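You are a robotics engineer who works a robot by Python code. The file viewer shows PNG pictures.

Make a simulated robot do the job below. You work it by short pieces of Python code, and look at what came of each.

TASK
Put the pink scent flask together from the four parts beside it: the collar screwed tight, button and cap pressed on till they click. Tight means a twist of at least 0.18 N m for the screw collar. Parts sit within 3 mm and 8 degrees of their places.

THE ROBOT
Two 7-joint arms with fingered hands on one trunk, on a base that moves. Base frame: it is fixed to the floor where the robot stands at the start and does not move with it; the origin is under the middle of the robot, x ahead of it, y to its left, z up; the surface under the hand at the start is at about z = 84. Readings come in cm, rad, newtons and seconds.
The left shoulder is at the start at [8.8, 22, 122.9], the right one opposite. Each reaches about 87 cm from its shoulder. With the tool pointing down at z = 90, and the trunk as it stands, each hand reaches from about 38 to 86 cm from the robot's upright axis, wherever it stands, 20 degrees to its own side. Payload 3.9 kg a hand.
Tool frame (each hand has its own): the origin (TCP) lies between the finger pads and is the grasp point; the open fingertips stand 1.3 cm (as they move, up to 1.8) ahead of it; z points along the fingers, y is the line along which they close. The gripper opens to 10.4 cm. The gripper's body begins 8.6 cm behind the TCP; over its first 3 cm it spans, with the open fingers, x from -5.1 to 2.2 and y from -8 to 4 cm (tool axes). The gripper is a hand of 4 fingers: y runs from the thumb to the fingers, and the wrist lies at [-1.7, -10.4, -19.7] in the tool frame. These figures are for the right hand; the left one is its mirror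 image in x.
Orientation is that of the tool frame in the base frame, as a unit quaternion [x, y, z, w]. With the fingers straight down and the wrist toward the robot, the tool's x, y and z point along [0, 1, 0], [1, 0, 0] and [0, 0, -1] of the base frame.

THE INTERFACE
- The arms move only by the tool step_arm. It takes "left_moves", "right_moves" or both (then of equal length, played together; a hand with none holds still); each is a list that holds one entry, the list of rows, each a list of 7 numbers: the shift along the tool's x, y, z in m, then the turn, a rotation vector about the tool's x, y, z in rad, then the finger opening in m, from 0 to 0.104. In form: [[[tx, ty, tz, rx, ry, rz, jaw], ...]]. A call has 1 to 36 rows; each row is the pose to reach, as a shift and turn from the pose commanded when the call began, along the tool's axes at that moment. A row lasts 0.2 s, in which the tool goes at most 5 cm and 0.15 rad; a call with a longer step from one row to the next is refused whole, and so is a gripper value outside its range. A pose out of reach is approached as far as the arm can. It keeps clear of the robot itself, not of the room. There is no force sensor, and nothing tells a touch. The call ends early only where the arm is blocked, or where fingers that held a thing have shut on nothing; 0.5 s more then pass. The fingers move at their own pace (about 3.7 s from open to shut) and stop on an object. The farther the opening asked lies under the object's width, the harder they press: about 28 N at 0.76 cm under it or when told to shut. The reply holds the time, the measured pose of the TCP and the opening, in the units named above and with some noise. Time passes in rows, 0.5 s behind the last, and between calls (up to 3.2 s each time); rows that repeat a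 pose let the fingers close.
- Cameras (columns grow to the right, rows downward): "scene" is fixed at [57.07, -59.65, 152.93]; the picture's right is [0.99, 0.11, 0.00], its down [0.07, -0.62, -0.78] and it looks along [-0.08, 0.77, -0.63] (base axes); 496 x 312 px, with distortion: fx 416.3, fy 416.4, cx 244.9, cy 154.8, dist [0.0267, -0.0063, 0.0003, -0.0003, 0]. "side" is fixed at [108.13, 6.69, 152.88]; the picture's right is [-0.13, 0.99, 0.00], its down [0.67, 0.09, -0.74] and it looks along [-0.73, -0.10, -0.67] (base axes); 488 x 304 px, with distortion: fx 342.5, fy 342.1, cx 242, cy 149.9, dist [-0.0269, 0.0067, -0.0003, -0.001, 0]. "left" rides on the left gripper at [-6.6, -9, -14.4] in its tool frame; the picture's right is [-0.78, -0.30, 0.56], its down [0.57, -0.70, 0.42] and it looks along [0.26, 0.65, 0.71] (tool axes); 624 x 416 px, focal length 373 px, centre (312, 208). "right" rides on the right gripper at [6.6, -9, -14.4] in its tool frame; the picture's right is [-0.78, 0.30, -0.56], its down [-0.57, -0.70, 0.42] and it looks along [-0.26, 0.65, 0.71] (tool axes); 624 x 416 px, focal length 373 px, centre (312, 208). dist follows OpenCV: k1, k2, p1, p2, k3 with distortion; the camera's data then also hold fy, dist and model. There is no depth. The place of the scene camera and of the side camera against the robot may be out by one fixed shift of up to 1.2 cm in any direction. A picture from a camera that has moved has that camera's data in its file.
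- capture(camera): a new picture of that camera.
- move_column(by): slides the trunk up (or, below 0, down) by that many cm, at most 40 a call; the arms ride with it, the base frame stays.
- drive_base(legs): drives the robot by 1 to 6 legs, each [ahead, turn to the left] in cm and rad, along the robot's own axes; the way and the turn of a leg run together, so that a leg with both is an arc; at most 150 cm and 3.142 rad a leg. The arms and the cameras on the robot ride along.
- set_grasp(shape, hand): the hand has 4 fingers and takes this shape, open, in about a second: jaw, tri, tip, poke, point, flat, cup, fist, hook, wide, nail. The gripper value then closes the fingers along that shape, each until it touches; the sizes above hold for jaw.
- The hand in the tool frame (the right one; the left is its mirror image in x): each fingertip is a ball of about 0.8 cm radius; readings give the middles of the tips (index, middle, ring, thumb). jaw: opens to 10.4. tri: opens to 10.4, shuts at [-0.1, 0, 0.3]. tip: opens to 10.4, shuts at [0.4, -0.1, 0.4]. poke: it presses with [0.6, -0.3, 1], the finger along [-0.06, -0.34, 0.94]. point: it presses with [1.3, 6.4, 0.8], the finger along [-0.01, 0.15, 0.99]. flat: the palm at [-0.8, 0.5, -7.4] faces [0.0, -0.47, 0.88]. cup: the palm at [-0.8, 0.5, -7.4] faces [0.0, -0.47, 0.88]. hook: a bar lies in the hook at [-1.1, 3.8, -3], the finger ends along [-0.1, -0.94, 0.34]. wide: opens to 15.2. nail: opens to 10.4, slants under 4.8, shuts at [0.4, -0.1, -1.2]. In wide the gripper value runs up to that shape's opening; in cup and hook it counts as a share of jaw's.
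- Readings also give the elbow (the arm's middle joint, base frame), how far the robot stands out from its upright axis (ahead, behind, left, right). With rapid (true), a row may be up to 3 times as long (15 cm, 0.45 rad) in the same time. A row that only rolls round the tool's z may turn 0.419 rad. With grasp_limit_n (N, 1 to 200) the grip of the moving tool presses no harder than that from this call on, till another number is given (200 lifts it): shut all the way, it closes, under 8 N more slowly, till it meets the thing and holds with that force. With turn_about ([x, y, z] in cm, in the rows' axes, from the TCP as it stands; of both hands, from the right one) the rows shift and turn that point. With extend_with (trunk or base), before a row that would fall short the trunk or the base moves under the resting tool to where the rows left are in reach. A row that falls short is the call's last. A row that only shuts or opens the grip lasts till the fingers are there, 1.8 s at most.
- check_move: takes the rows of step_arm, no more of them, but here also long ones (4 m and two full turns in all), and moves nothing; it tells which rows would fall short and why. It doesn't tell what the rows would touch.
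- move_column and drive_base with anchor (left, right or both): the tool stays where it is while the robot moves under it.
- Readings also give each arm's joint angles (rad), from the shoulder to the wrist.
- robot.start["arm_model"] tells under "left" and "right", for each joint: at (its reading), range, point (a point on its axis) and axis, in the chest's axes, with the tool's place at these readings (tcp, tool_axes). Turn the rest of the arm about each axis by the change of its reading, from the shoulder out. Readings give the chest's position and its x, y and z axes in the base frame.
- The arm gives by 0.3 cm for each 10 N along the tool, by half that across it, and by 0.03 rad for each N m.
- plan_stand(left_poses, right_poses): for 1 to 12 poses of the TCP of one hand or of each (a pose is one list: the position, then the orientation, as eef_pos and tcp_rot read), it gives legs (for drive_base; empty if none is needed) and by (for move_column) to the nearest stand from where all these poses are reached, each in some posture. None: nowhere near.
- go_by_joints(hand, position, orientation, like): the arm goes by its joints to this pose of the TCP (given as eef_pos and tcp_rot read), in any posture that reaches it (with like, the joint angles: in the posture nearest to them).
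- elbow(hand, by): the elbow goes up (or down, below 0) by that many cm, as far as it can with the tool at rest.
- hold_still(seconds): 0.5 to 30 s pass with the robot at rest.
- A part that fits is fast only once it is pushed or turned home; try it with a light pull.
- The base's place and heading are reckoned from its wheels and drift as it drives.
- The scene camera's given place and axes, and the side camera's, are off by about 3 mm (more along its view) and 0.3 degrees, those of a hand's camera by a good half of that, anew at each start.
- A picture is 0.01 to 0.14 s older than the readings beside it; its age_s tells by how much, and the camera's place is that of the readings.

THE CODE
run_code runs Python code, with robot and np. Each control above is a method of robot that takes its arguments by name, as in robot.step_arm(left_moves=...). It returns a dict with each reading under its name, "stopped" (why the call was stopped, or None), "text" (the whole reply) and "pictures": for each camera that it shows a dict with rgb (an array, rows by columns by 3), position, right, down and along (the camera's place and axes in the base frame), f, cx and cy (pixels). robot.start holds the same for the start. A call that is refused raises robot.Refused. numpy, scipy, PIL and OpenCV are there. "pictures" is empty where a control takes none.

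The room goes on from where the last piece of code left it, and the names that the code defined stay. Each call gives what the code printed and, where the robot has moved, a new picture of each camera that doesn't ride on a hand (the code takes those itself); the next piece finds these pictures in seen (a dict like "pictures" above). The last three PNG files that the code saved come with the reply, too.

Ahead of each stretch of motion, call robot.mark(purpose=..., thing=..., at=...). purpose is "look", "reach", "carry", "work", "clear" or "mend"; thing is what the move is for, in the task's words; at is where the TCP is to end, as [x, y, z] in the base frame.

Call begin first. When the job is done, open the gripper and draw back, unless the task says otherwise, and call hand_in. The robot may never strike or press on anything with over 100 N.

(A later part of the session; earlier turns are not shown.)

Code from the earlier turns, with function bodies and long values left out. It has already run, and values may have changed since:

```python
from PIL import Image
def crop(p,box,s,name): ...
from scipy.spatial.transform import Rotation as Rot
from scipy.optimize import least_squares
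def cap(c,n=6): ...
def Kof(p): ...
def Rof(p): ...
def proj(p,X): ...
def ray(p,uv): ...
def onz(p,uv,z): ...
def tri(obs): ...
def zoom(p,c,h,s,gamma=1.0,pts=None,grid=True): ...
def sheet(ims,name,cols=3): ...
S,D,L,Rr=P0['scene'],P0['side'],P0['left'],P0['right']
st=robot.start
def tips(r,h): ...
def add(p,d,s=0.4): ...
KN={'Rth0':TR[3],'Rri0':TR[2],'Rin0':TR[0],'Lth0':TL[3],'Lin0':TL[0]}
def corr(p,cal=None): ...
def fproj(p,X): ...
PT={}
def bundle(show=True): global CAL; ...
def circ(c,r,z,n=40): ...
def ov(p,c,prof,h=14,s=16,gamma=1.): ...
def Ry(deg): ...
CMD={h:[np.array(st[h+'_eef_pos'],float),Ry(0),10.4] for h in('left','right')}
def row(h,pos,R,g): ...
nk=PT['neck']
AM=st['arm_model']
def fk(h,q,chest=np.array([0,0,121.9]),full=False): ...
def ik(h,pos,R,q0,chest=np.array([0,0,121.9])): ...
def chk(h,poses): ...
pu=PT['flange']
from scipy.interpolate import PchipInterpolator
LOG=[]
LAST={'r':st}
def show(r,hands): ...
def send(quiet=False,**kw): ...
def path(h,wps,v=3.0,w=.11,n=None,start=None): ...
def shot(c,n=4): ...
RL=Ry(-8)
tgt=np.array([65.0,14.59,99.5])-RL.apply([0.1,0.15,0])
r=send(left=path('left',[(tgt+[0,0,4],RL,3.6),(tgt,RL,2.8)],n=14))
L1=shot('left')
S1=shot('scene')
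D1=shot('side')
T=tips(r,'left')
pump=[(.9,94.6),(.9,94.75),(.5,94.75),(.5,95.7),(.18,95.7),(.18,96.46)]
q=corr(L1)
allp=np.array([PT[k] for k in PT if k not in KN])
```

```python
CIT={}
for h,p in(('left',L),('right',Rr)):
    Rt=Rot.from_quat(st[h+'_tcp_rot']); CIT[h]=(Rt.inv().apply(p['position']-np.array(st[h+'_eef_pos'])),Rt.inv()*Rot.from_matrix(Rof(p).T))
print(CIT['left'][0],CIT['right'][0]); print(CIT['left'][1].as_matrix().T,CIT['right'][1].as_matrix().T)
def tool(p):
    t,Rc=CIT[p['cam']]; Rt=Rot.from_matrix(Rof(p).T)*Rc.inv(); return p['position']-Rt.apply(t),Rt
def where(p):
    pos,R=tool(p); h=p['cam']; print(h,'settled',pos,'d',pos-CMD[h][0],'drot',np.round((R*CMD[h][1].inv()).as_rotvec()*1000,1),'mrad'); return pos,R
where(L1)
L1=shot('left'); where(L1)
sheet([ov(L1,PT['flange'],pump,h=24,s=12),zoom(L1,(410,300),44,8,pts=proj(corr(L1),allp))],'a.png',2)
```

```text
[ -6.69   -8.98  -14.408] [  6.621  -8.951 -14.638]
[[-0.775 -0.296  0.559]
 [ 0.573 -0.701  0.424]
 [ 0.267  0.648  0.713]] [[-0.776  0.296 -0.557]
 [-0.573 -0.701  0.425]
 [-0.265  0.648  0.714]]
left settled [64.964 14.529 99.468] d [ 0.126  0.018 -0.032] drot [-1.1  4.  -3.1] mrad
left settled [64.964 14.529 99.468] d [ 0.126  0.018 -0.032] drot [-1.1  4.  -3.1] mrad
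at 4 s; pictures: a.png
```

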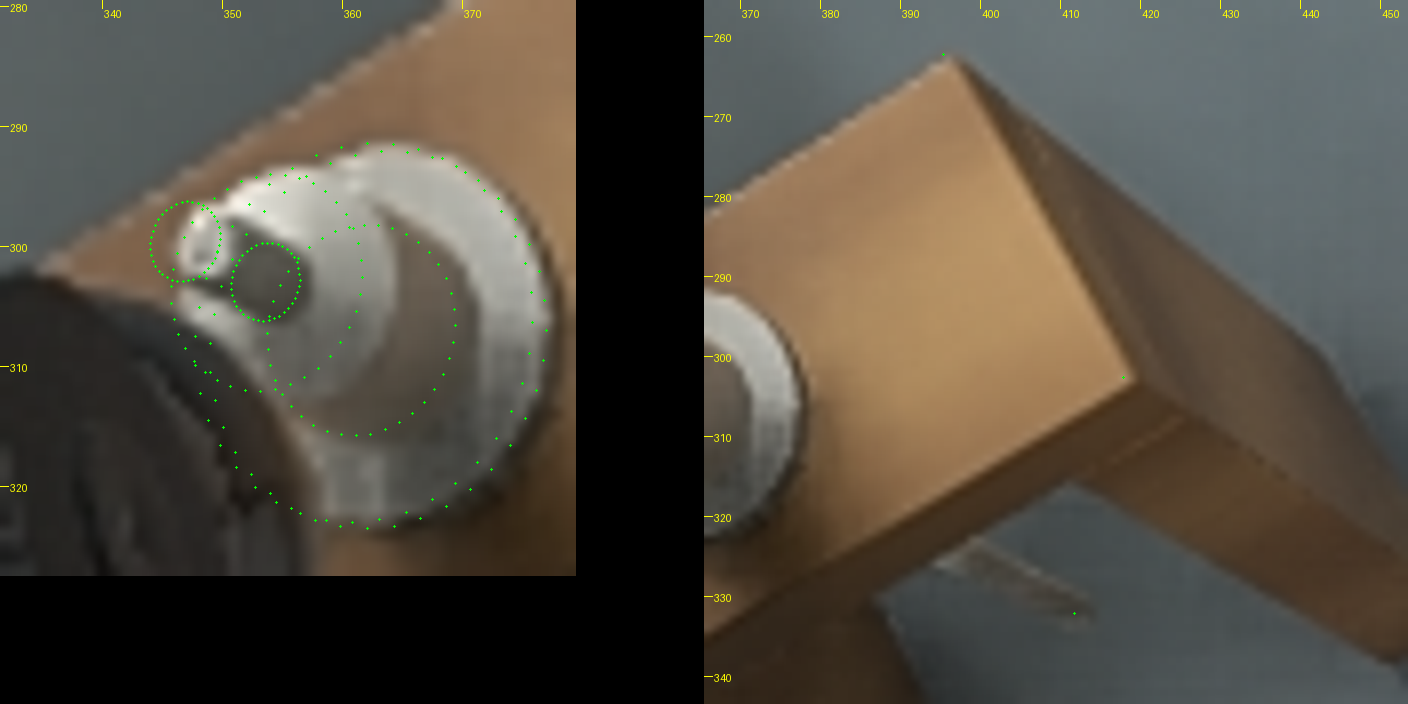

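```python
Ml=Rot.from_matrix((Ry(0).inv()*Rot.from_matrix(Rof(L).T)).as_matrix()); Mr=Ry(0).inv()*Rot.from_matrix(Rof(Rr).T)
mir=lambda M: Rot.from_matrix(np.diag([-1,1,1])@M.as_matrix()@np.diag([-1,1,1]))
print((Ml*mir(Mr).inv()).as_rotvec())
Mm=Rot.concatenate([Ml,mir(Mr)]).mean()
CIT={'left':(np.array([-6.6,-8.98,-14.4]),Mm),'right':(np.array([6.6,-8.98,-14.4]),mir(Mm))}
def ctips(p,r=None):
    r=r or p.get('read',st); pos,R=tool(p); return R.apply(np.array(r[p['cam']+'_fingertips']))+pos
TL,TR=ctips(L),ctips(Rr); T1=ctips(L1)
KN.update({'Rth0':TR[3],'Rri0':TR[2],'Rin0':TR[0],'Lth0':TL[3],'Lin0':TL[0],'Lin1':T1[0],'Lmi1':T1[1]})
for h,p in(('left',L),('right',Rr)): CMD[h][0]=CMD[h][0]+tool(p)[0]-np.array(st[h+'_eef_pos'])
add(L1,dict(r4=(396.75,262.4),r3=(419.75,302.75),tube=(412.9,332),stem=(348.6,299.75),button=(599.9,41.8)),.5)
add(L1,dict(Lin1=(323.5,238.5),Lmi1=(294.7,258.7)),.7)
add(S1,dict(Lin1=(331,138.6)),.5)
bundle(); where(L1)
pc=(PT['stem']+PT['flange'])/2; z0=PT['r1'][2]
pump=[(.9,z0),(.9,z0+.15),(.55,z0+.15),(.55,z0+1.0),(.17,z0+1.0),(.17,PT['stem'][2])]
sheet([ov(L1,pc,pump,h=24,s=12),ov(L,pc,pump,h=14,s=20),ov(D,pc,pump,h=10,s=28),ov(S1,pc,pump,h=10,s=28)],'a.png',2)
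```

```text
[-0.     0.002 -0.   ]
cost 23.885341071726426 63
scene [-0.149 -0.054 -0.087  0.004  0.002 -0.005]
side [-0.012  0.111 -0.142 -0.002 -0.003 -0.003]
left [-0.159  0.019 -0.249  0.001 -0.001  0.001]
right [ 0.033  0.075  0.004  0.001 -0.001  0.001]
shift [-0.484 -0.022  0.108]
Lin0 [ 63.67  17.38 116.86] [0.06 0.06 0.06] []
Lin1 [67.09 13.27 99.11] [0.05 0.05 0.06] []
Lmi1 [67.34 15.21 99.17] [0.06 0.05 0.06] []
Lth0 [ 51.72  18.58 117.03] [0.06 0.07 0.06] []
Rin0 [ 59.24 -20.97 121.54] [0.07 0.06 0.06] []
Rri0 [ 59.3  -25.7  121.87] [0.06 0.07 0.06] []
Rth0 [ 47.34 -22.18 121.67] [0.06 0.06 0.06] []
button [ 73.18 -10.19  87.01] [0.08 0.07 0.1 ] []
cap [48.03 -4.59 90.48] [0.08 0.09 0.14] []
collar [ 59.21 -11.39  87.44] [0.07 0.07 0.13] []
flange [64.97 14.65 94.61] [0.07 0.06 0.11] []
m1 [46.78 25.7  85.55] [0.11 0.12 0.13] []
m2 [79.38 21.13 85.55] [0.11 0.1  0.13] []
m3 [ 41.08 -15.76  85.55] [0.1  0.09 0.13] []
m4 [ 73.58 -20.25  85.55] [0.09 0.09 0.13] []
neck [54.25  3.51 94.74] [0.08 0.08 0.12] []
r1 [63.96 17.77 94.51] [0.07 0.07 0.09] []
r2 [66.64 17.39 94.52] [0.07 0.07 0.09] [('side', [np.float64(-0.1), np.float64(0.5)])]
r3 [63.14 11.9  94.51] [0.06 0.05 0.09] []
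r4 [65.83 11.53 94.52] [0.06 0.05 0.09] [('side', [np.float64(-0.0), np.float64(0.6)])]
stem [64.93 14.64 96.4 ] [0.07 0.06 0.1 ] []
tube [64.98 14.65 86.65] [0.07 0.06 0.13] []
left settled [64.976 14.475 99.505] d [ 0.119  0.015 -0.033] drot [ 1.2  2.1 -2.9] mrad
at 4 s; pictures: a.png
```

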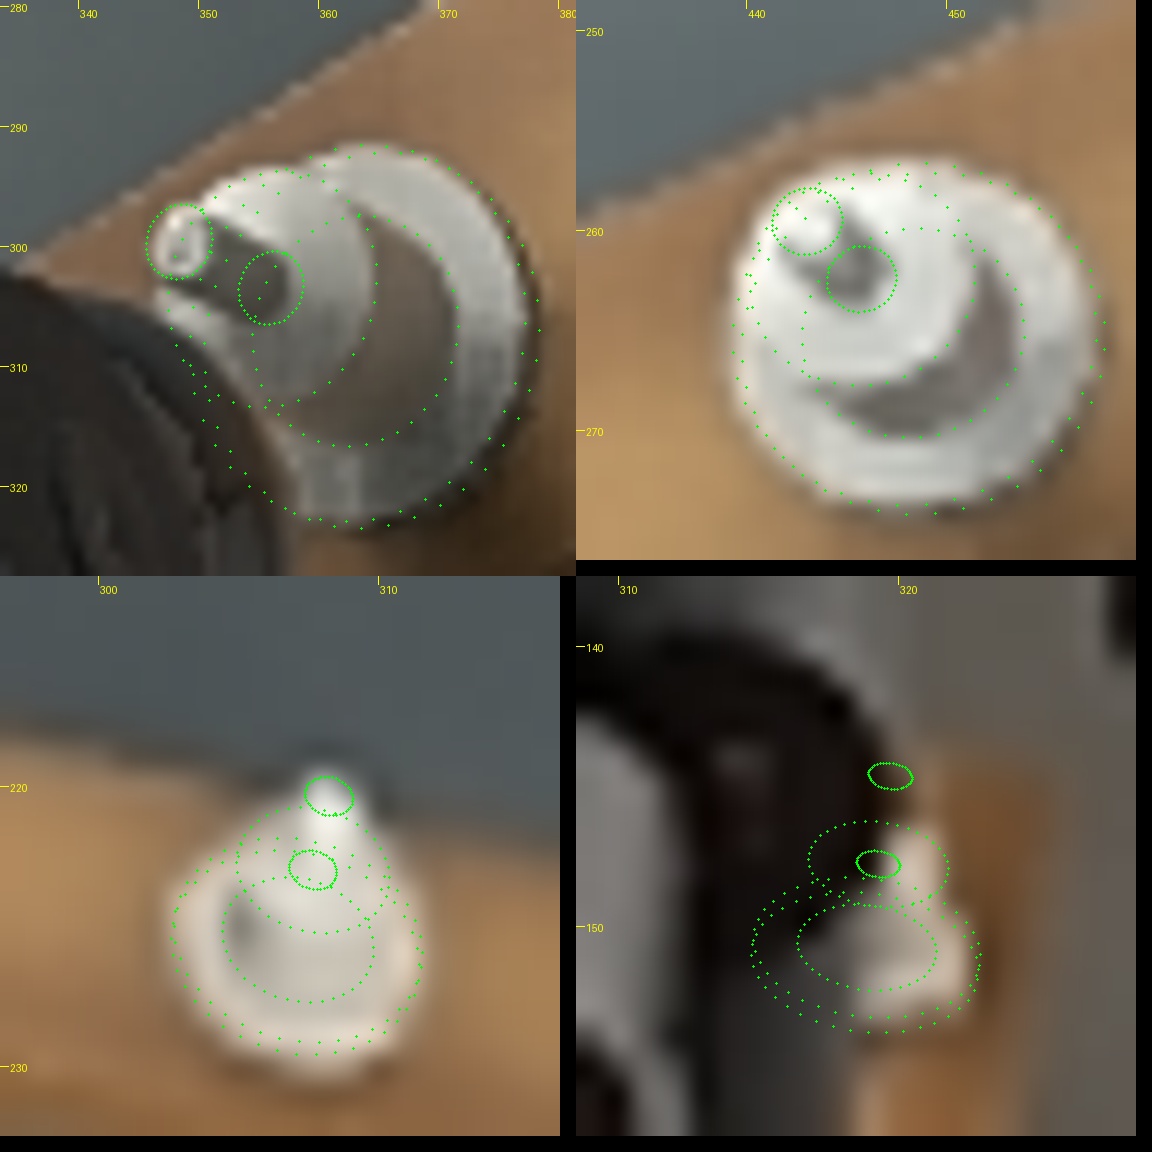

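```python
g=np.array([64.96,14.645,95.78])-RL.apply([0.15,0.18,0])-np.array([.1,0,-.02])
ps=path('left',[(g,RL,1.9)],n=6)
r=send(left=ps+[(g,RL,0)]*2,grasp_limit_n=8)
L2=shot('left');S2=shot('scene');D2=shot('side'); where(L2); print(ctips(L2))
sheet([ov(L2,pc,pump+[(.17,86.65)],h=70,s=5,gamma=.6),ov(D2,pc,pump+[(.17,86.65)],h=25,s=14)],'a.png',2)
```

```text
left t 7.5 pos [64.59 14.43 95.82] d [-0.07 -0.09  0.02] drot(base) [ 0.003  0.003 -0.001] gap 0.25 
   tips [[-0.81, 1.01, 0.46], [1.08, 0.88, 0.47], [3.02, -0.72, -5.92], [0.05, -0.87, 0.28]] q [0.869, 0.939, -0.953, 1.824, 0.737, -1.164, 0.929]
{"left joints allow a turn about the tool's z of": [2.094, -2.443]}
left settled [64.479 14.595 95.707] d [-0.182  0.074 -0.093] drot [ 0.8  3.8 -2.2] mrad
[[ 65.362  13.651  95.243]
 [ 65.501  15.54   95.234]
 [ 64.215  17.682 101.631]
 [ 63.623  14.768  95.43 ]]
at 7 s; pictures: scene, side, a.png
```

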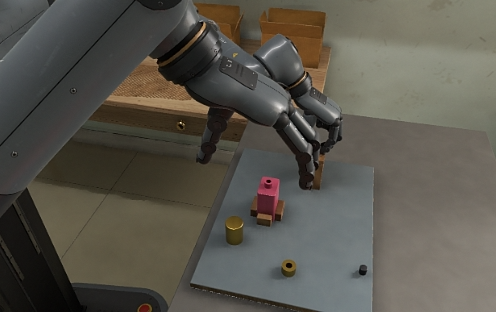

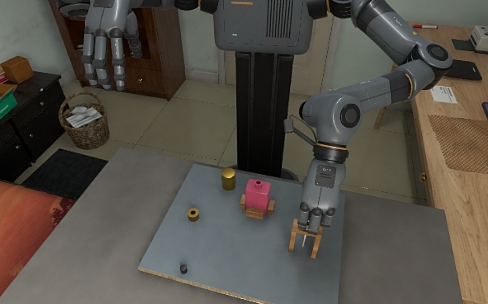

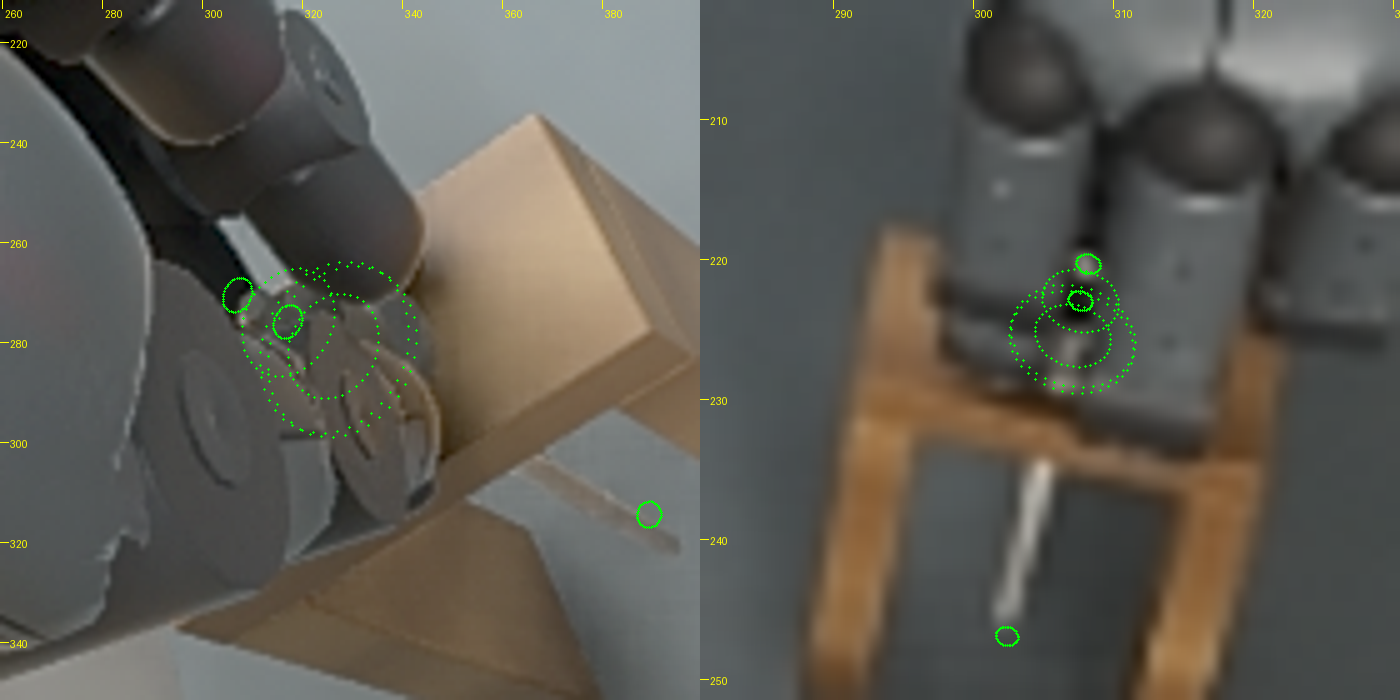

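```python
te,e=tri([(corr(L2),(393.5,320.5)),(corr(D2),(302.4,245.2))]); print(te,e)
nk=PT['neck'].copy()
robot.mark(purpose='carry',thing='pump',at=[float(nk[0]-.3),float(nk[1]),96.1])
g=CMD['left'][0].copy()
r=send(left=path('left',[(g+[.12,0,2],RL,0),(g+[.35,0,10.2],RL,0)],n=10))
L3=shot('left');S3=shot('scene');D3=shot('side'); p3,R3=where(L3)
pcl=p3+R3.apply([.09,.28,0]); dz=p3[2]-95.707
pf=[(a,b+dz) for a,b in pump+[(.17,86.65)]]
sheet([ov(L3,pcl,pf,h=80,s=5,gamma=.6),ov(D3,pcl,pf,h=33,s=12),ov(S3,pcl,pf,h=40,s=10)],'a.png',2)
```

```text
[64.473 14.647 86.607] [array([ 0.07, -0.06]), array([ 0.03, -0.  ])]
STOPPED stopped in row 10 (left hand): the held thing left the tool; the commanded pose is now the measured one
left t 9.7 pos [ 64.97  14.44 105.98] d [-0.04 -0.08 -0.02] drot(base) [ 0.003  0.003 -0.001] gap 0.0 
   tips [[-0.7, 0.56, 0.39], [1.11, 0.53, 0.36], [3.08, -0.7, -5.52], [-0.02, -0.52, 0.32]] q [1.018, 0.988, -0.855, 1.866, 0.922, -1.325, 0.88]
{"left joints allow a turn about the tool's z of": [2.094, -2.443], 'stopped in row 10 (left hand)': 'the held thing left the tool; the commanded pose is now the measured one'}
left settled [ 64.826  14.56  105.949] d [-0.185  0.039 -0.051] drot [ 3.7  1.1 -2. ] mrad
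at 10 s; pictures: scene, side, a.png
```

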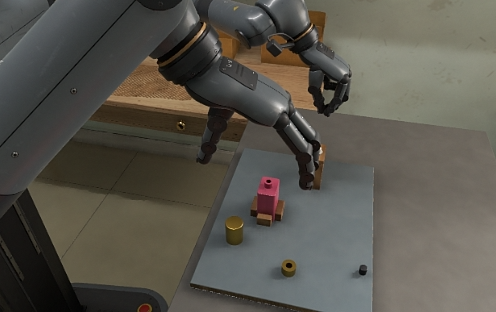

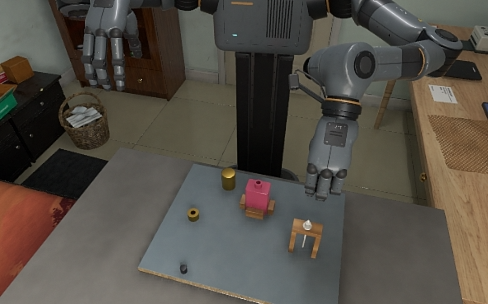

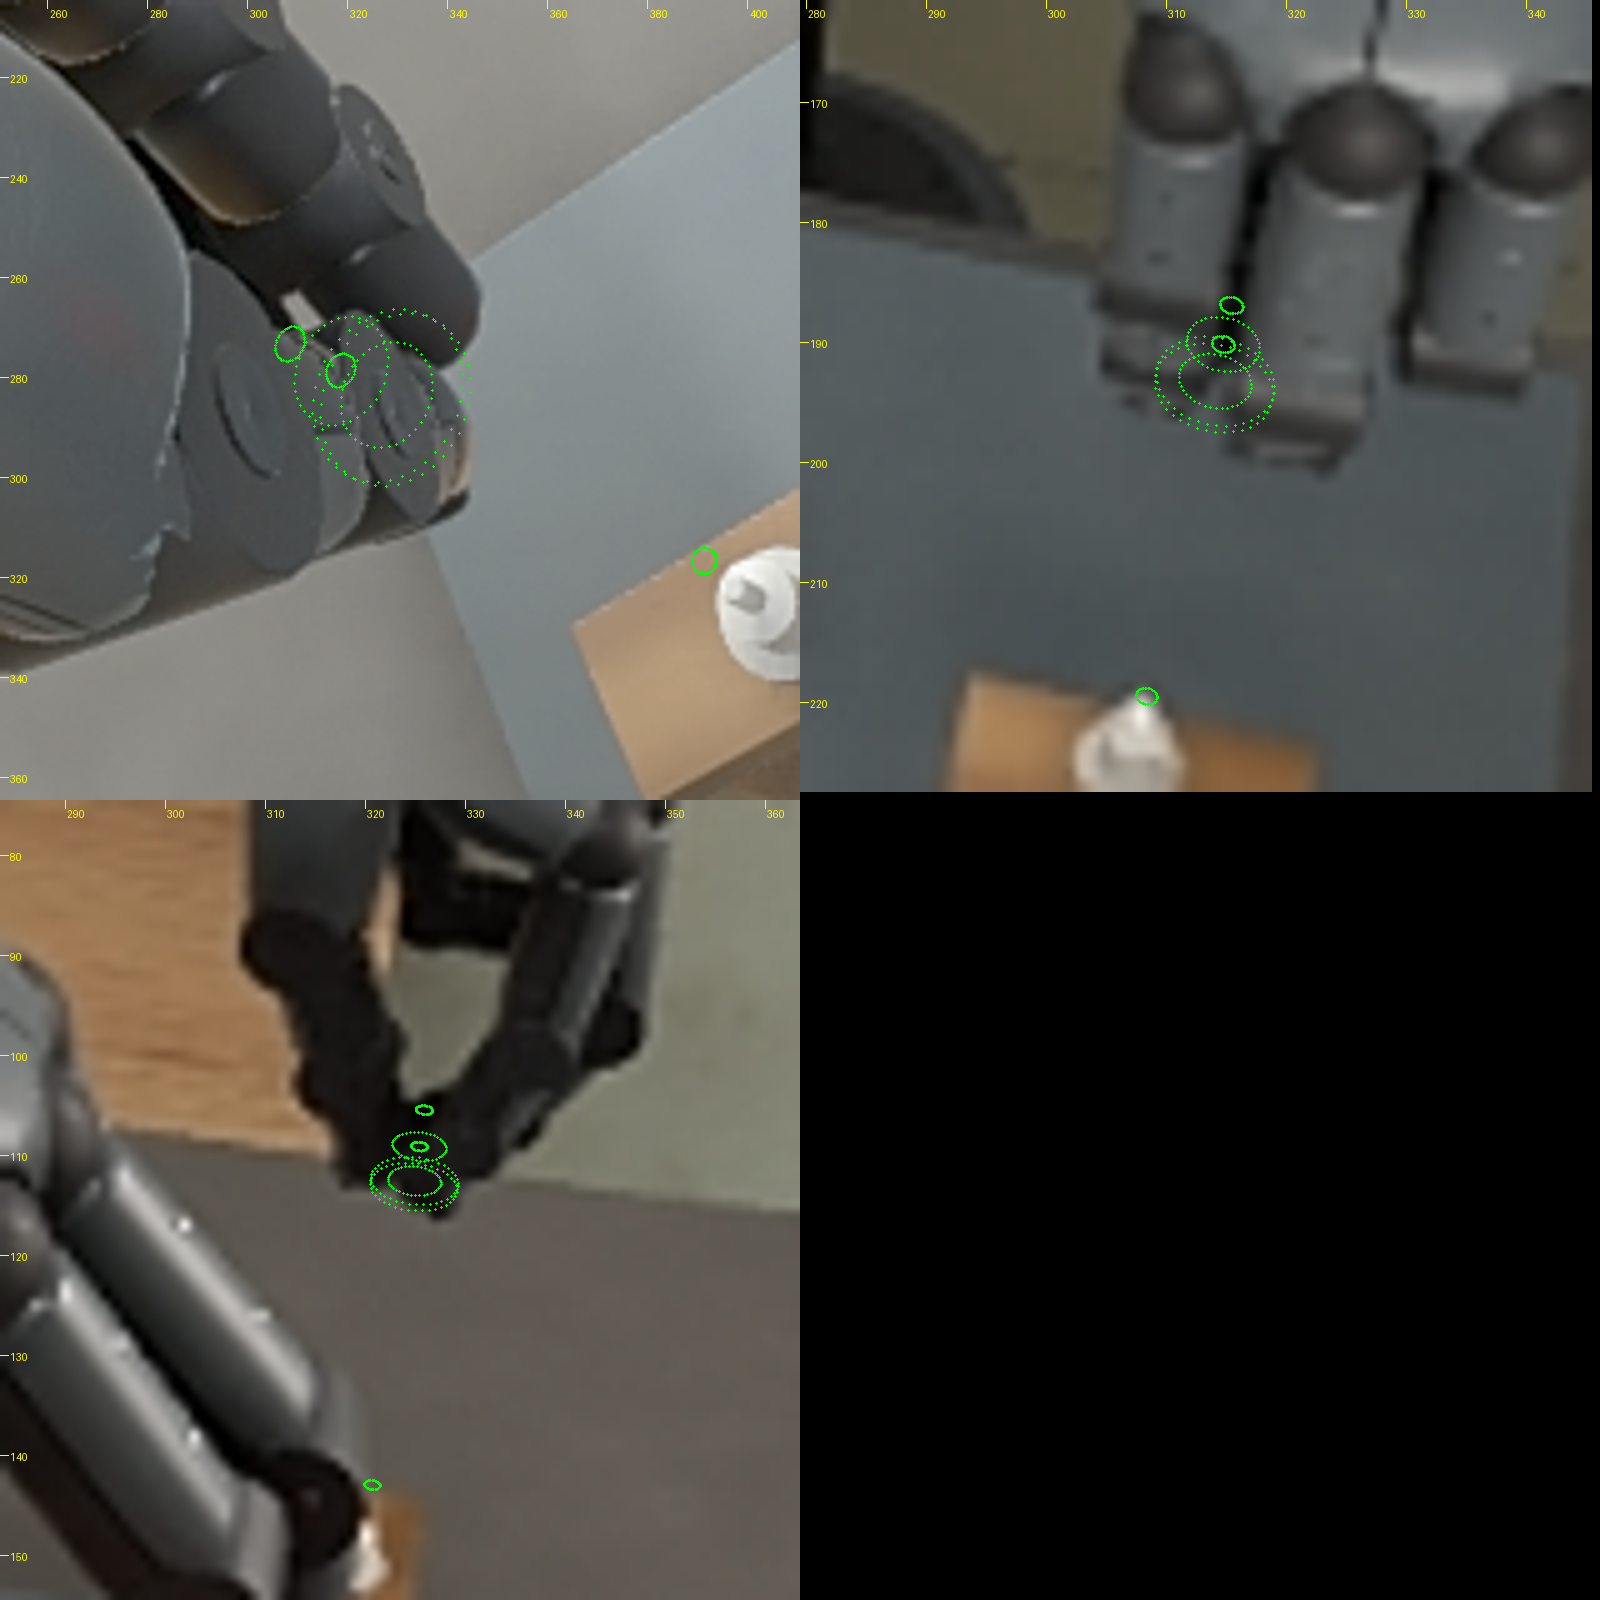

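```python
CMD['left']=[p3.copy(),R3,0]
allp=np.array([PT[k] for k in PT if k not in KN])
sheet([ov(L3,pc,pump,h=20,s=16,gamma=1.5),zoom(L3,(420,330),64,5,pts=proj(corr(L3),allp)),zoom(L2,(345,275),64,5,gamma=.6,pts=proj(corr(L2),np.vstack([allp,ctips(L2)]))),ov(D3,pc,pump+[(.17,86.65)],h=26,s=12)],'a.png',2)
def Rp(yaw,pitch=0,roll=0): return Ry(yaw)*Rot.from_rotvec([-np.radians(pitch),0,0])*Rot.from_rotvec([0,np.radians(roll),0])
def fake(h,pos,R):
    t,Rc=CIT[h]; M=(R*Rc).as_matrix().T
    return dict(position=np.array(pos)+R.apply(t),right=M[0],down=M[1],along=M[2],f=373.2,cx=312,cy=208)
X=np.array([nk,nk+[0,0,10],PT['flange'],PT['collar']])
for pos,y,pi in [([60,-14,94],70,20),([61,-14,94],80,20),([62,-14,95],90,20),([62,-13,94],80,25),([60,-14,94],45,20)]:
    R=Rp(y,pi); f=fake('right',pos,R); q,e=ik('right',np.array(pos,float),R,np.array([0.99,0.71,-0.98,1.8,1.37,-1.07,-0.26]))
    pts=fk('right',q,full=True)[2]
    print(pos,y,pi,f['position'],'\n',proj(f,X).round().tolist(),q,round(e,2),'wrist',pts[5],'elbow',pts[3],'in scene',proj(corr(S),[pts[5],f['position']]).round().tolist())
```

```text
[60, -14, 94] 70 20 [ 49.227 -24.3   104.46 ] 
 [[210.0, 57.0], [294.0, -80.0], [300.0, 75.0], [221.0, 304.0]] [ 0.56   0.933 -0.516  1.717  1.742 -0.947 -0.801] 0.0 wrist [ 55.92  -30.12  108.901] elbow [ 23.102 -43.073 108.647] in scene [[268.0, 283.0], [222.0, 262.0]]
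[61, -14, 94] 80 20 [ 52.18  -26.014 104.46 ] 
 [[236.0, 69.0], [318.0, -56.0], [329.0, 99.0], [214.0, 298.0]] [ 0.658  0.834 -0.493  1.518  1.837 -1.157 -1.017] 0.0 wrist [ 59.781 -30.584 108.901] elbow [ 25.964 -40.601 108.484] in scene [[300.0, 290.0], [242.0, 274.0]]
[62, -14, 95] 90 20 [ 55.4   -27.364 105.46 ] 
 [[253.0, 91.0], [332.0, -20.0], [350.0, 128.0], [199.0, 298.0]] [ 0.789  0.75  -0.493  1.305  1.893 -1.364 -1.188] 0.0 wrist [ 63.679 -30.544 109.9  ] elbow [ 29.197 -37.921 109.658] in scene [[334.0, 288.0], [265.0, 280.0]]
[62, -13, 94] 80 25 [ 53.03  -25.862 103.256] 
 [[213.0, 78.0], [295.0, -46.0], [309.0, 113.0], [191.0, 314.0]] [ 0.649  0.766 -0.44   1.447  1.865 -1.169 -1.086] 0.0 wrist [ 60.566 -30.801 107.402] elbow [ 26.326 -39.249 107.274] in scene [[306.0, 299.0], [248.0, 279.0]]
[60, -14, 94] 45 20 [ 45.884 -18.783 104.46 ] 
 [[95.0, 13.0], [180.0, -194.0], [192.0, 0.0], [205.0, 308.0]] [ 0.396  0.986 -0.578  1.987  1.051 -0.666 -0.009] 0.0 wrist [ 49.49  -26.886 108.902] elbow [ 19.111 -44.645 107.388] in scene [[220.0, 257.0], [206.0, 230.0]]
at 10 s; pictures: a.png
```

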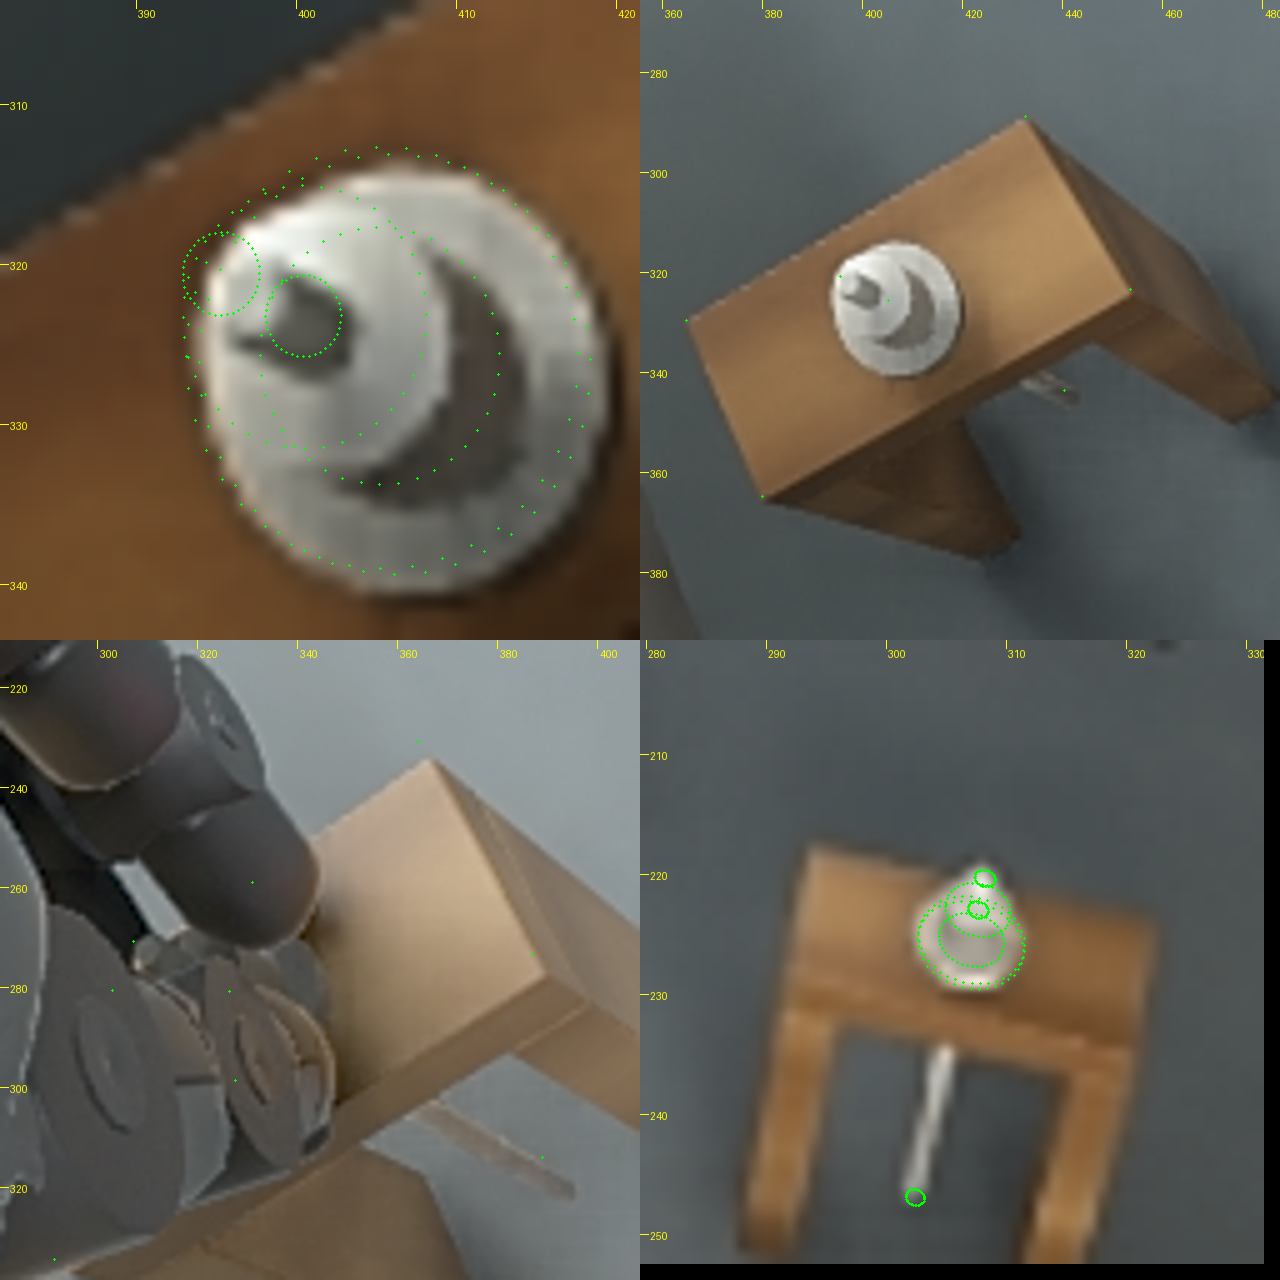

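```python
q0=np.array(LAST['r']['right_joint angles'])
for pos,y,pi in [([60,-17,112],70,28),([62,-15,112],60,35),([62,-16,112],50,40)]:
    q1,e=ik('right',np.array(pos,float),Rp(y,pi),np.array([0.8,1.1,-0.4,1.7,1.6,-1.1,-0.9]))
    print(pos,y,pi,q1,e)
    for t in np.linspace(0,1,9):
        p,R=fk('right',q0+t*(q1-q0)); print('   ',p.round(1),R.apply([0,0,1]).round(2))
```

```text
[60, -17, 112] 70 28 [ 0.645  1.055 -0.232  1.779  1.953 -1.119 -0.671] 5.00207421058862e-05
    [ 53.3 -22.2 121.7] [-0.  0. -1.]
    [ 49.5 -10.1 127.2] [-0.15  0.6  -0.79]
    [ 46.6  -5.2 139.2] [-0.32  0.93 -0.17]
    [ 49.3  -9.5 151.4] [-0.24  0.8   0.56]
    [ 58.1 -19.2 155.8] [0.18 0.33 0.93]
    [ 68.5 -27.6 149.1] [ 0.72 -0.1   0.69]
    [ 74.2 -29.4 134.4] [ 0.98 -0.18  0.02]
    [ 70.9 -24.3 119.7] [ 0.76  0.09 -0.64]
    [ 60. -17. 112.] [ 0.16  0.44 -0.88]
[62, -15, 112] 60 35 [ 0.559  1.027 -0.234  1.885  1.797 -0.867 -0.524] 9.468688118524038e-05
    [ 53.3 -22.2 121.7] [-0.  0. -1.]
    [ 49.2 -10.3 125.9] [-0.17  0.58 -0.8 ]
    [ 45.7  -4.8 136.5] [-0.35  0.91 -0.21]
    [ 47.4  -7.4 147.9] [-0.29  0.82  0.49]
    [ 55.1 -15.3 153.2] [0.12 0.42 0.9 ]
    [ 65.3 -23.  148.6] [0.66 0.01 0.75]
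    [ 71.9 -25.6 135.9] [ 0.99 -0.09  0.14]
    [ 70.9 -21.9 121.4] [ 0.84  0.14 -0.52]
    [ 62. -15. 112.] [ 0.29  0.5  -0.82]
[62, -16, 112] 50 40 [ 0.394  0.986 -0.156  2.027  1.534 -0.712 -0.321] 0.00020097384877945323
    [ 53.3 -22.2 121.7] [-0.  0. -1.]
    [ 49.1 -10.6 124.8] [-0.17  0.56 -0.81]
    [ 45.2  -4.6 133.8] [-0.35  0.9  -0.25]
    [ 45.8  -5.9 144.3] [-0.3   0.85  0.44]
    [ 52.1 -12.5 150.1] [0.08 0.49 0.87]
    [ 61.2 -19.9 147.2] [0.62 0.1  0.78]
    [ 68.1 -23.5 136.5] [ 0.97 -0.04  0.23]
    [ 68.7 -21.6 122.7] [ 0.9   0.15 -0.41]
    [ 62. -16. 112.] [ 0.41  0.49 -0.77]
at 10 s; pictures: none, as the robot has not moved
```

```python
X=np.array([nk,nk+[0,0,4],PT['flange'],PT['collar']])
qg=np.array([0.96,0.71,-0.9,1.69,-2.17,1.11,-2.6])
for pos,y,pi,ro in [([59,-14,95],30,25,0),([59,-14,95],35,30,0),([58,-13,95],30,30,10),([58,-13,95],25,30,15),([57,-12,96],25,30,15),([57,-13,95],20,30,25)]:
    R=Rp(y,pi,ro); f=fake('right',pos,R); q,e=ik('right',np.array(pos,float),R,qg)
    pts=fk('right',q,full=True)[2]
    print(pos,y,pi,ro,f['position'],'\n',proj(f,X).round().tolist(),q,round(e,2),'wrist',pts[5],'elbow',pts[3],'in scene',proj(corr(S),[pts[5],f['position'],np.array(pos)+R.apply([0,4,-8])]).round().tolist())
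    chk('right',[(pos,R),([59.2,-11.4,90],20),([59.2,-11.4,87],20),([59.2,-11.4,99],25),([nk[0],nk[1],99],40),([nk[0],nk[1],95],40)])
```

```text
[59, -14, 95] 30 25 0 [ 43.381 -15.396 104.256] 
 [[16.0, 28.0], [47.0, -53.0], [100.0, -14.0], [197.0, 327.0]] [ 0.615  1.262 -0.801  1.877 -2.216  0.394 -2.705] 0.0 wrist [ 44.441 -24.342 108.402] elbow [ 20.413 -47.745 115.776] in scene [[186.0, 241.0], [194.0, 213.0], [294.0, 214.0]]
every row is in reach
[59, -14, 95] 35 30 0 [ 42.946 -17.184 102.981] 
 [[42.0, 43.0], [77.0, -28.0], [121.0, 22.0], [195.0, 335.0]] [ 0.789  1.354 -1.067  1.846 -2.177  0.13  -2.68 ] 0.0 wrist [ 44.496 -26.202 106.801] elbow [ 21.192 -48.06  119.361] in scene [[185.0, 260.0], [190.0, 227.0], [290.0, 216.0]]
every row is in reach
[58, -13, 95] 30 30 10 [ 42.628 -17.257 103.784] 
 [[55.0, 100.0], [78.0, 31.0], [124.0, 64.0], [233.0, 354.0]] [ 0.972  1.389 -1.297  1.845 -2.201  0.016 -2.442] 0.0 wrist [ 44.437 -26.679 106.29 ] elbow [ 22.294 -47.711 121.987] in scene [[184.0, 265.0], [187.0, 223.0], [288.0, 217.0]]
every row is in reach
[58, -13, 95] 25 30 15 [ 42.755 -17.187 104.035] 
 [[37.0, 121.0], [53.0, 48.0], [104.0, 76.0], [240.0, 359.0]] [ 0.88   1.379 -1.208  1.839 -2.168  0.02  -2.431] 0.0 wrist [ 44.224 -26.825 105.845] elbow [ 21.653 -47.972 120.735] in scene [[182.0, 268.0], [188.0, 222.0], [290.0, 221.0]]
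every row is in reach
[57, -12, 96] 25 30 15 [ 41.755 -16.187 105.035] 
 [[63.0, 147.0], [79.0, 79.0], [118.0, 93.0], [256.0, 374.0]] [ 0.752  1.369 -1.051  1.886 -2.097  0.087 -2.546] 0.0 wrist [ 43.224 -25.825 106.845] elbow [ 20.516 -48.363 119.231] in scene [[176.0, 256.0], [182.0, 212.0], [284.0, 211.0]]
every row is in reach
[57, -13, 95] 20 30 25 [ 42.285 -18.466 104.228] 
 [[52.0, 162.0], [57.0, 94.0], [108.0, 113.0], [267.0, 360.0]] [ 0.933  1.406 -1.301  1.837 -2.28  -0.097 -2.166] 0.0 wrist [ 43.818 -28.257 104.592] elbow [ 21.582 -48.067 121.737] in scene [[178.0, 282.0], [183.0, 227.0], [286.0, 228.0]]
every row is in reach
at 10 s; pictures: scene, side
```

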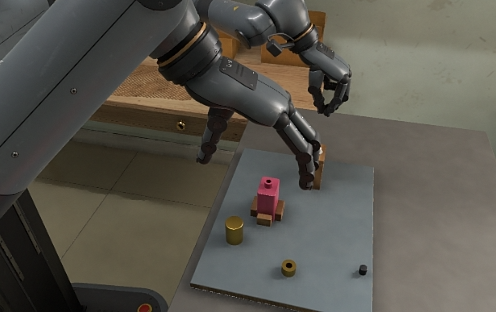

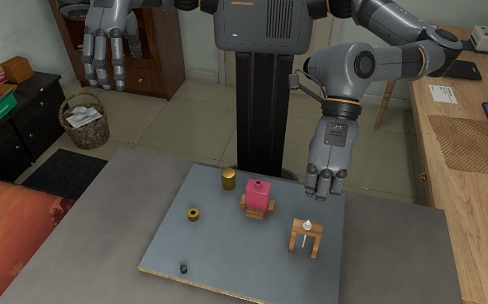

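```python
uv=proj(corr(L3),[pc[0],pc[1],95.0])+[1.3,1.0]; pc2=onz(corr(L3),uv,95.0); print(pc2)
RH=Rp(28,20,15); ph=np.array([57,-12.5,94.8])
print(proj(fake('right',ph,RH),X).round().tolist(),ik('right',ph,RH,qg))
RL=Rp(-8,5.5)
PL=np.array([.1,.27,.39])   # pinch centre in the left tool
g=np.array([pc2[0],pc2[1],95.42])-RL.apply(PL)
robot.mark(purpose='mend',thing='pump',at=[float(v) for v in g])
r=robot.set_grasp(shape='tri',hand='right')
pl=path('left',[(g+[0,0,4],RL,2.0),(g,RL,2.0)],n=15)
pr=path('right',[(ph,RH,5.0)],n=15)
r=send(left=pl,right=pr)
L4=shot('left');R4=shot('right');S4=shot('scene');D4=shot('side'); where(L4); where(R4); T4=ctips(L4); print(T4)
Image.fromarray(R4['rgb']).resize((1248,832),Image.BICUBIC).save('a.png')
def ovp(p,X,c,h,s,gamma=1.): q=corr(p); return zoom(p,proj(q,c),h,s,gamma=gamma,pts=proj(q,X))
XX=np.vstack([allp,T4]+[circ(pc2,a,b,16) for a,b in pump])
sheet([ovp(L4,XX,pc2,80,4,.6),ovp(R4,XX,pc2,40,8,.7),ovp(S4,XX,pc2,20,16,.7),ovp(R4,np.vstack([circ(nk,.5,nk[2]),circ(nk,.8,nk[2])]),nk,40,8)],'b.png',2)
```

```text
[64.84  14.611 95.   ]
[[80.0, 110.0], [88.0, 40.0], [144.0, 47.0], [267.0, 335.0]] (array([ 1.06 ,  1.378, -1.423,  1.825, -1.569,  0.117, -2.952]), np.float64(1.0410660951844044))
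left t 14.9 pos [64.49 14.54 95.82] d [-0.03 -0.01  0.04] drot(base) [ 0.     0.004 -0.006] gap 2.08 
   tips [[-0.8, 1.63, 0.39], [1.04, 1.76, 0.29], [3.0, -0.76, -5.36], [0.01, -1.79, 0.16]] q [0.812, 0.967, -0.955, 1.881, 0.607, -1.096, 0.995]
right t 14.9 pos [ 56.9  -13.03  95.99] d [-0.1  -0.53  1.19] drot(base) [-0.026  0.017 -0.04 ] gap 4.92 
   tips [[0.99, 3.19, 0.4], [-1.14, 3.16, 0.35], [-2.97, -0.7, -5.42], [-0.01, -3.3, 0.31]] q [0.911, 1.386, -1.213, 1.829, -1.562, 0.234, -2.993]
{'right hand out of reach, approached as far as the arm can': 'row 14 (row 14: joint 7 at its end (1 is at the shoulder); short by 1.0 cm and 0.035 rad)', "left joints allow a turn about the tool's z of": [2.618, -2.269], "right joints allow a turn about the tool's z of": [0.0, 0.0]}
left settled [64.403 14.692 95.791] d [-0.12   0.137  0.009] drot [-0.1  2.3 -3.3] mrad
right settled [ 56.966 -12.951  96.023] d [-0.034 -0.451  1.223] drot [-22.   11.9 -39. ] mrad
[[ 65.931  13.664  95.556]
 [ 66.312  15.468  95.667]
 [ 63.585  17.843 101.055]
 [ 62.655  14.953  95.464]]
at 15 s; pictures: scene, side, a.png, b.png
```

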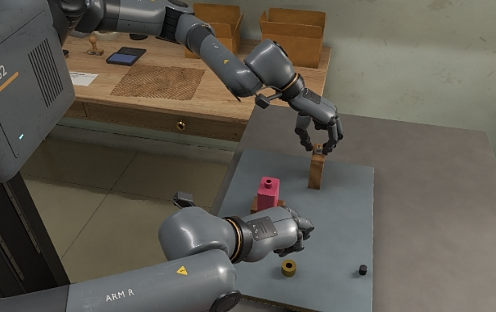

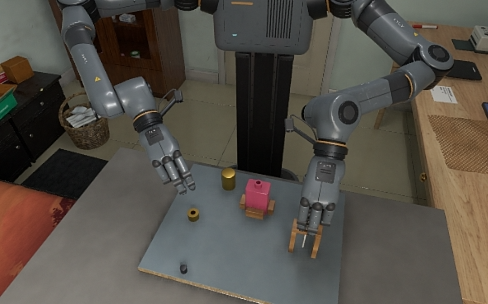

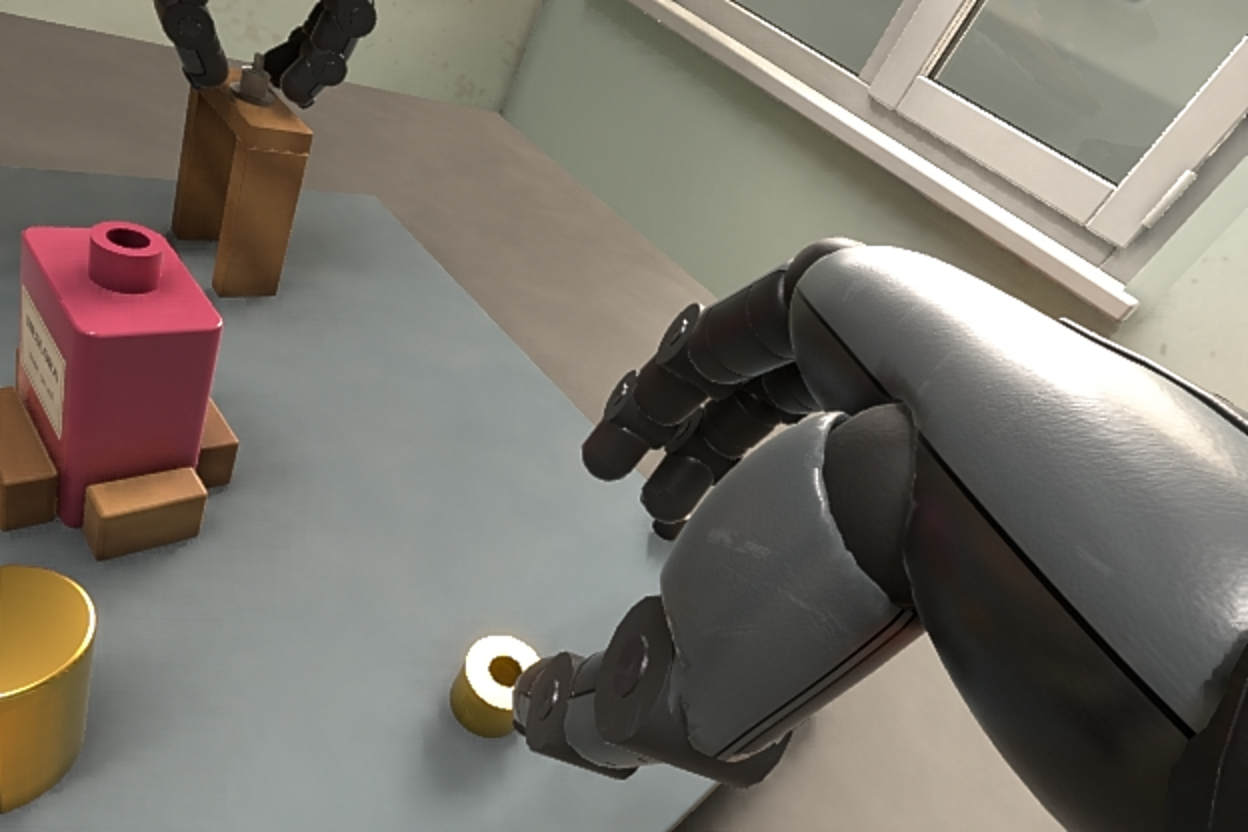

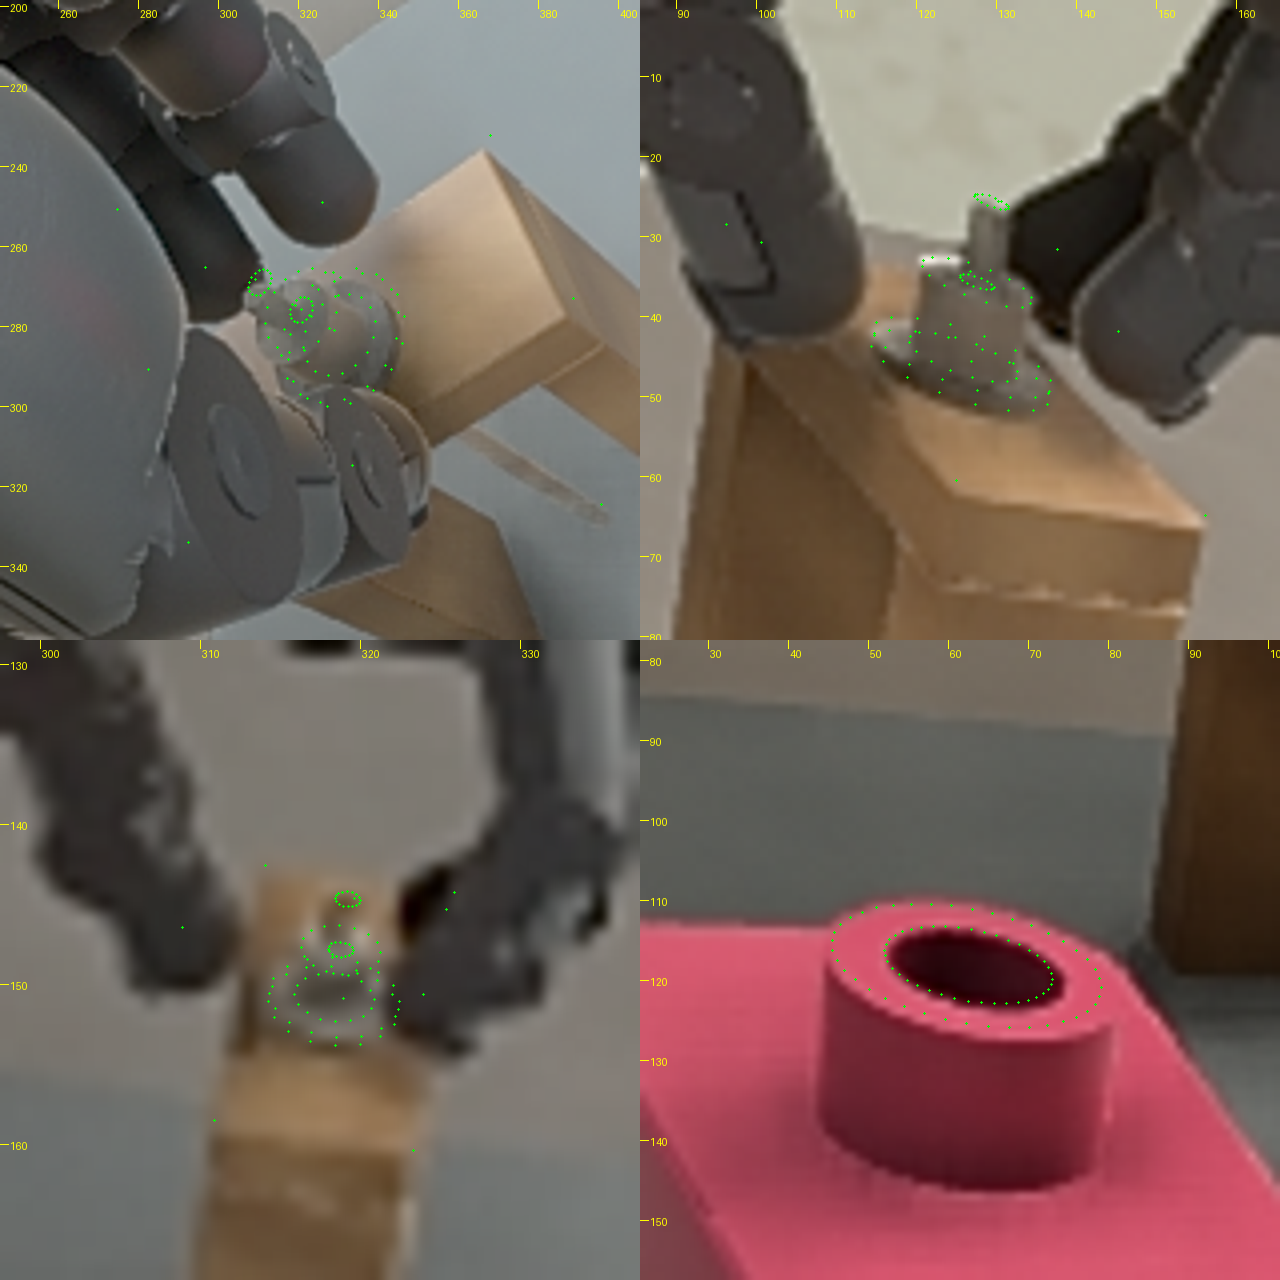

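```python
CMD['left']=list(pl[13]); 
sheet([zoom(R4,c,30,9,gamma=.7) for c in [(110,40),(145,50),(110,130),(185,100),(70,255),(100,235),(25,245),(248,343),(315,235)]],'a.png')
sheet([zoom(L4,c,30,9,gamma=.6) for c in [(325,245),(325,285),(378,256)]]+[zoom(S4,(318,150),15,18,gamma=.7),zoom(S4,(315,183),15,18,gamma=.7),zoom(D4,(305,243),22,12,gamma=.7)],'b.png')
Image.fromarray(L4['rgb']).save('c.png')
```

```text
at 15 s; pictures: a.png, b.png, c.png
```

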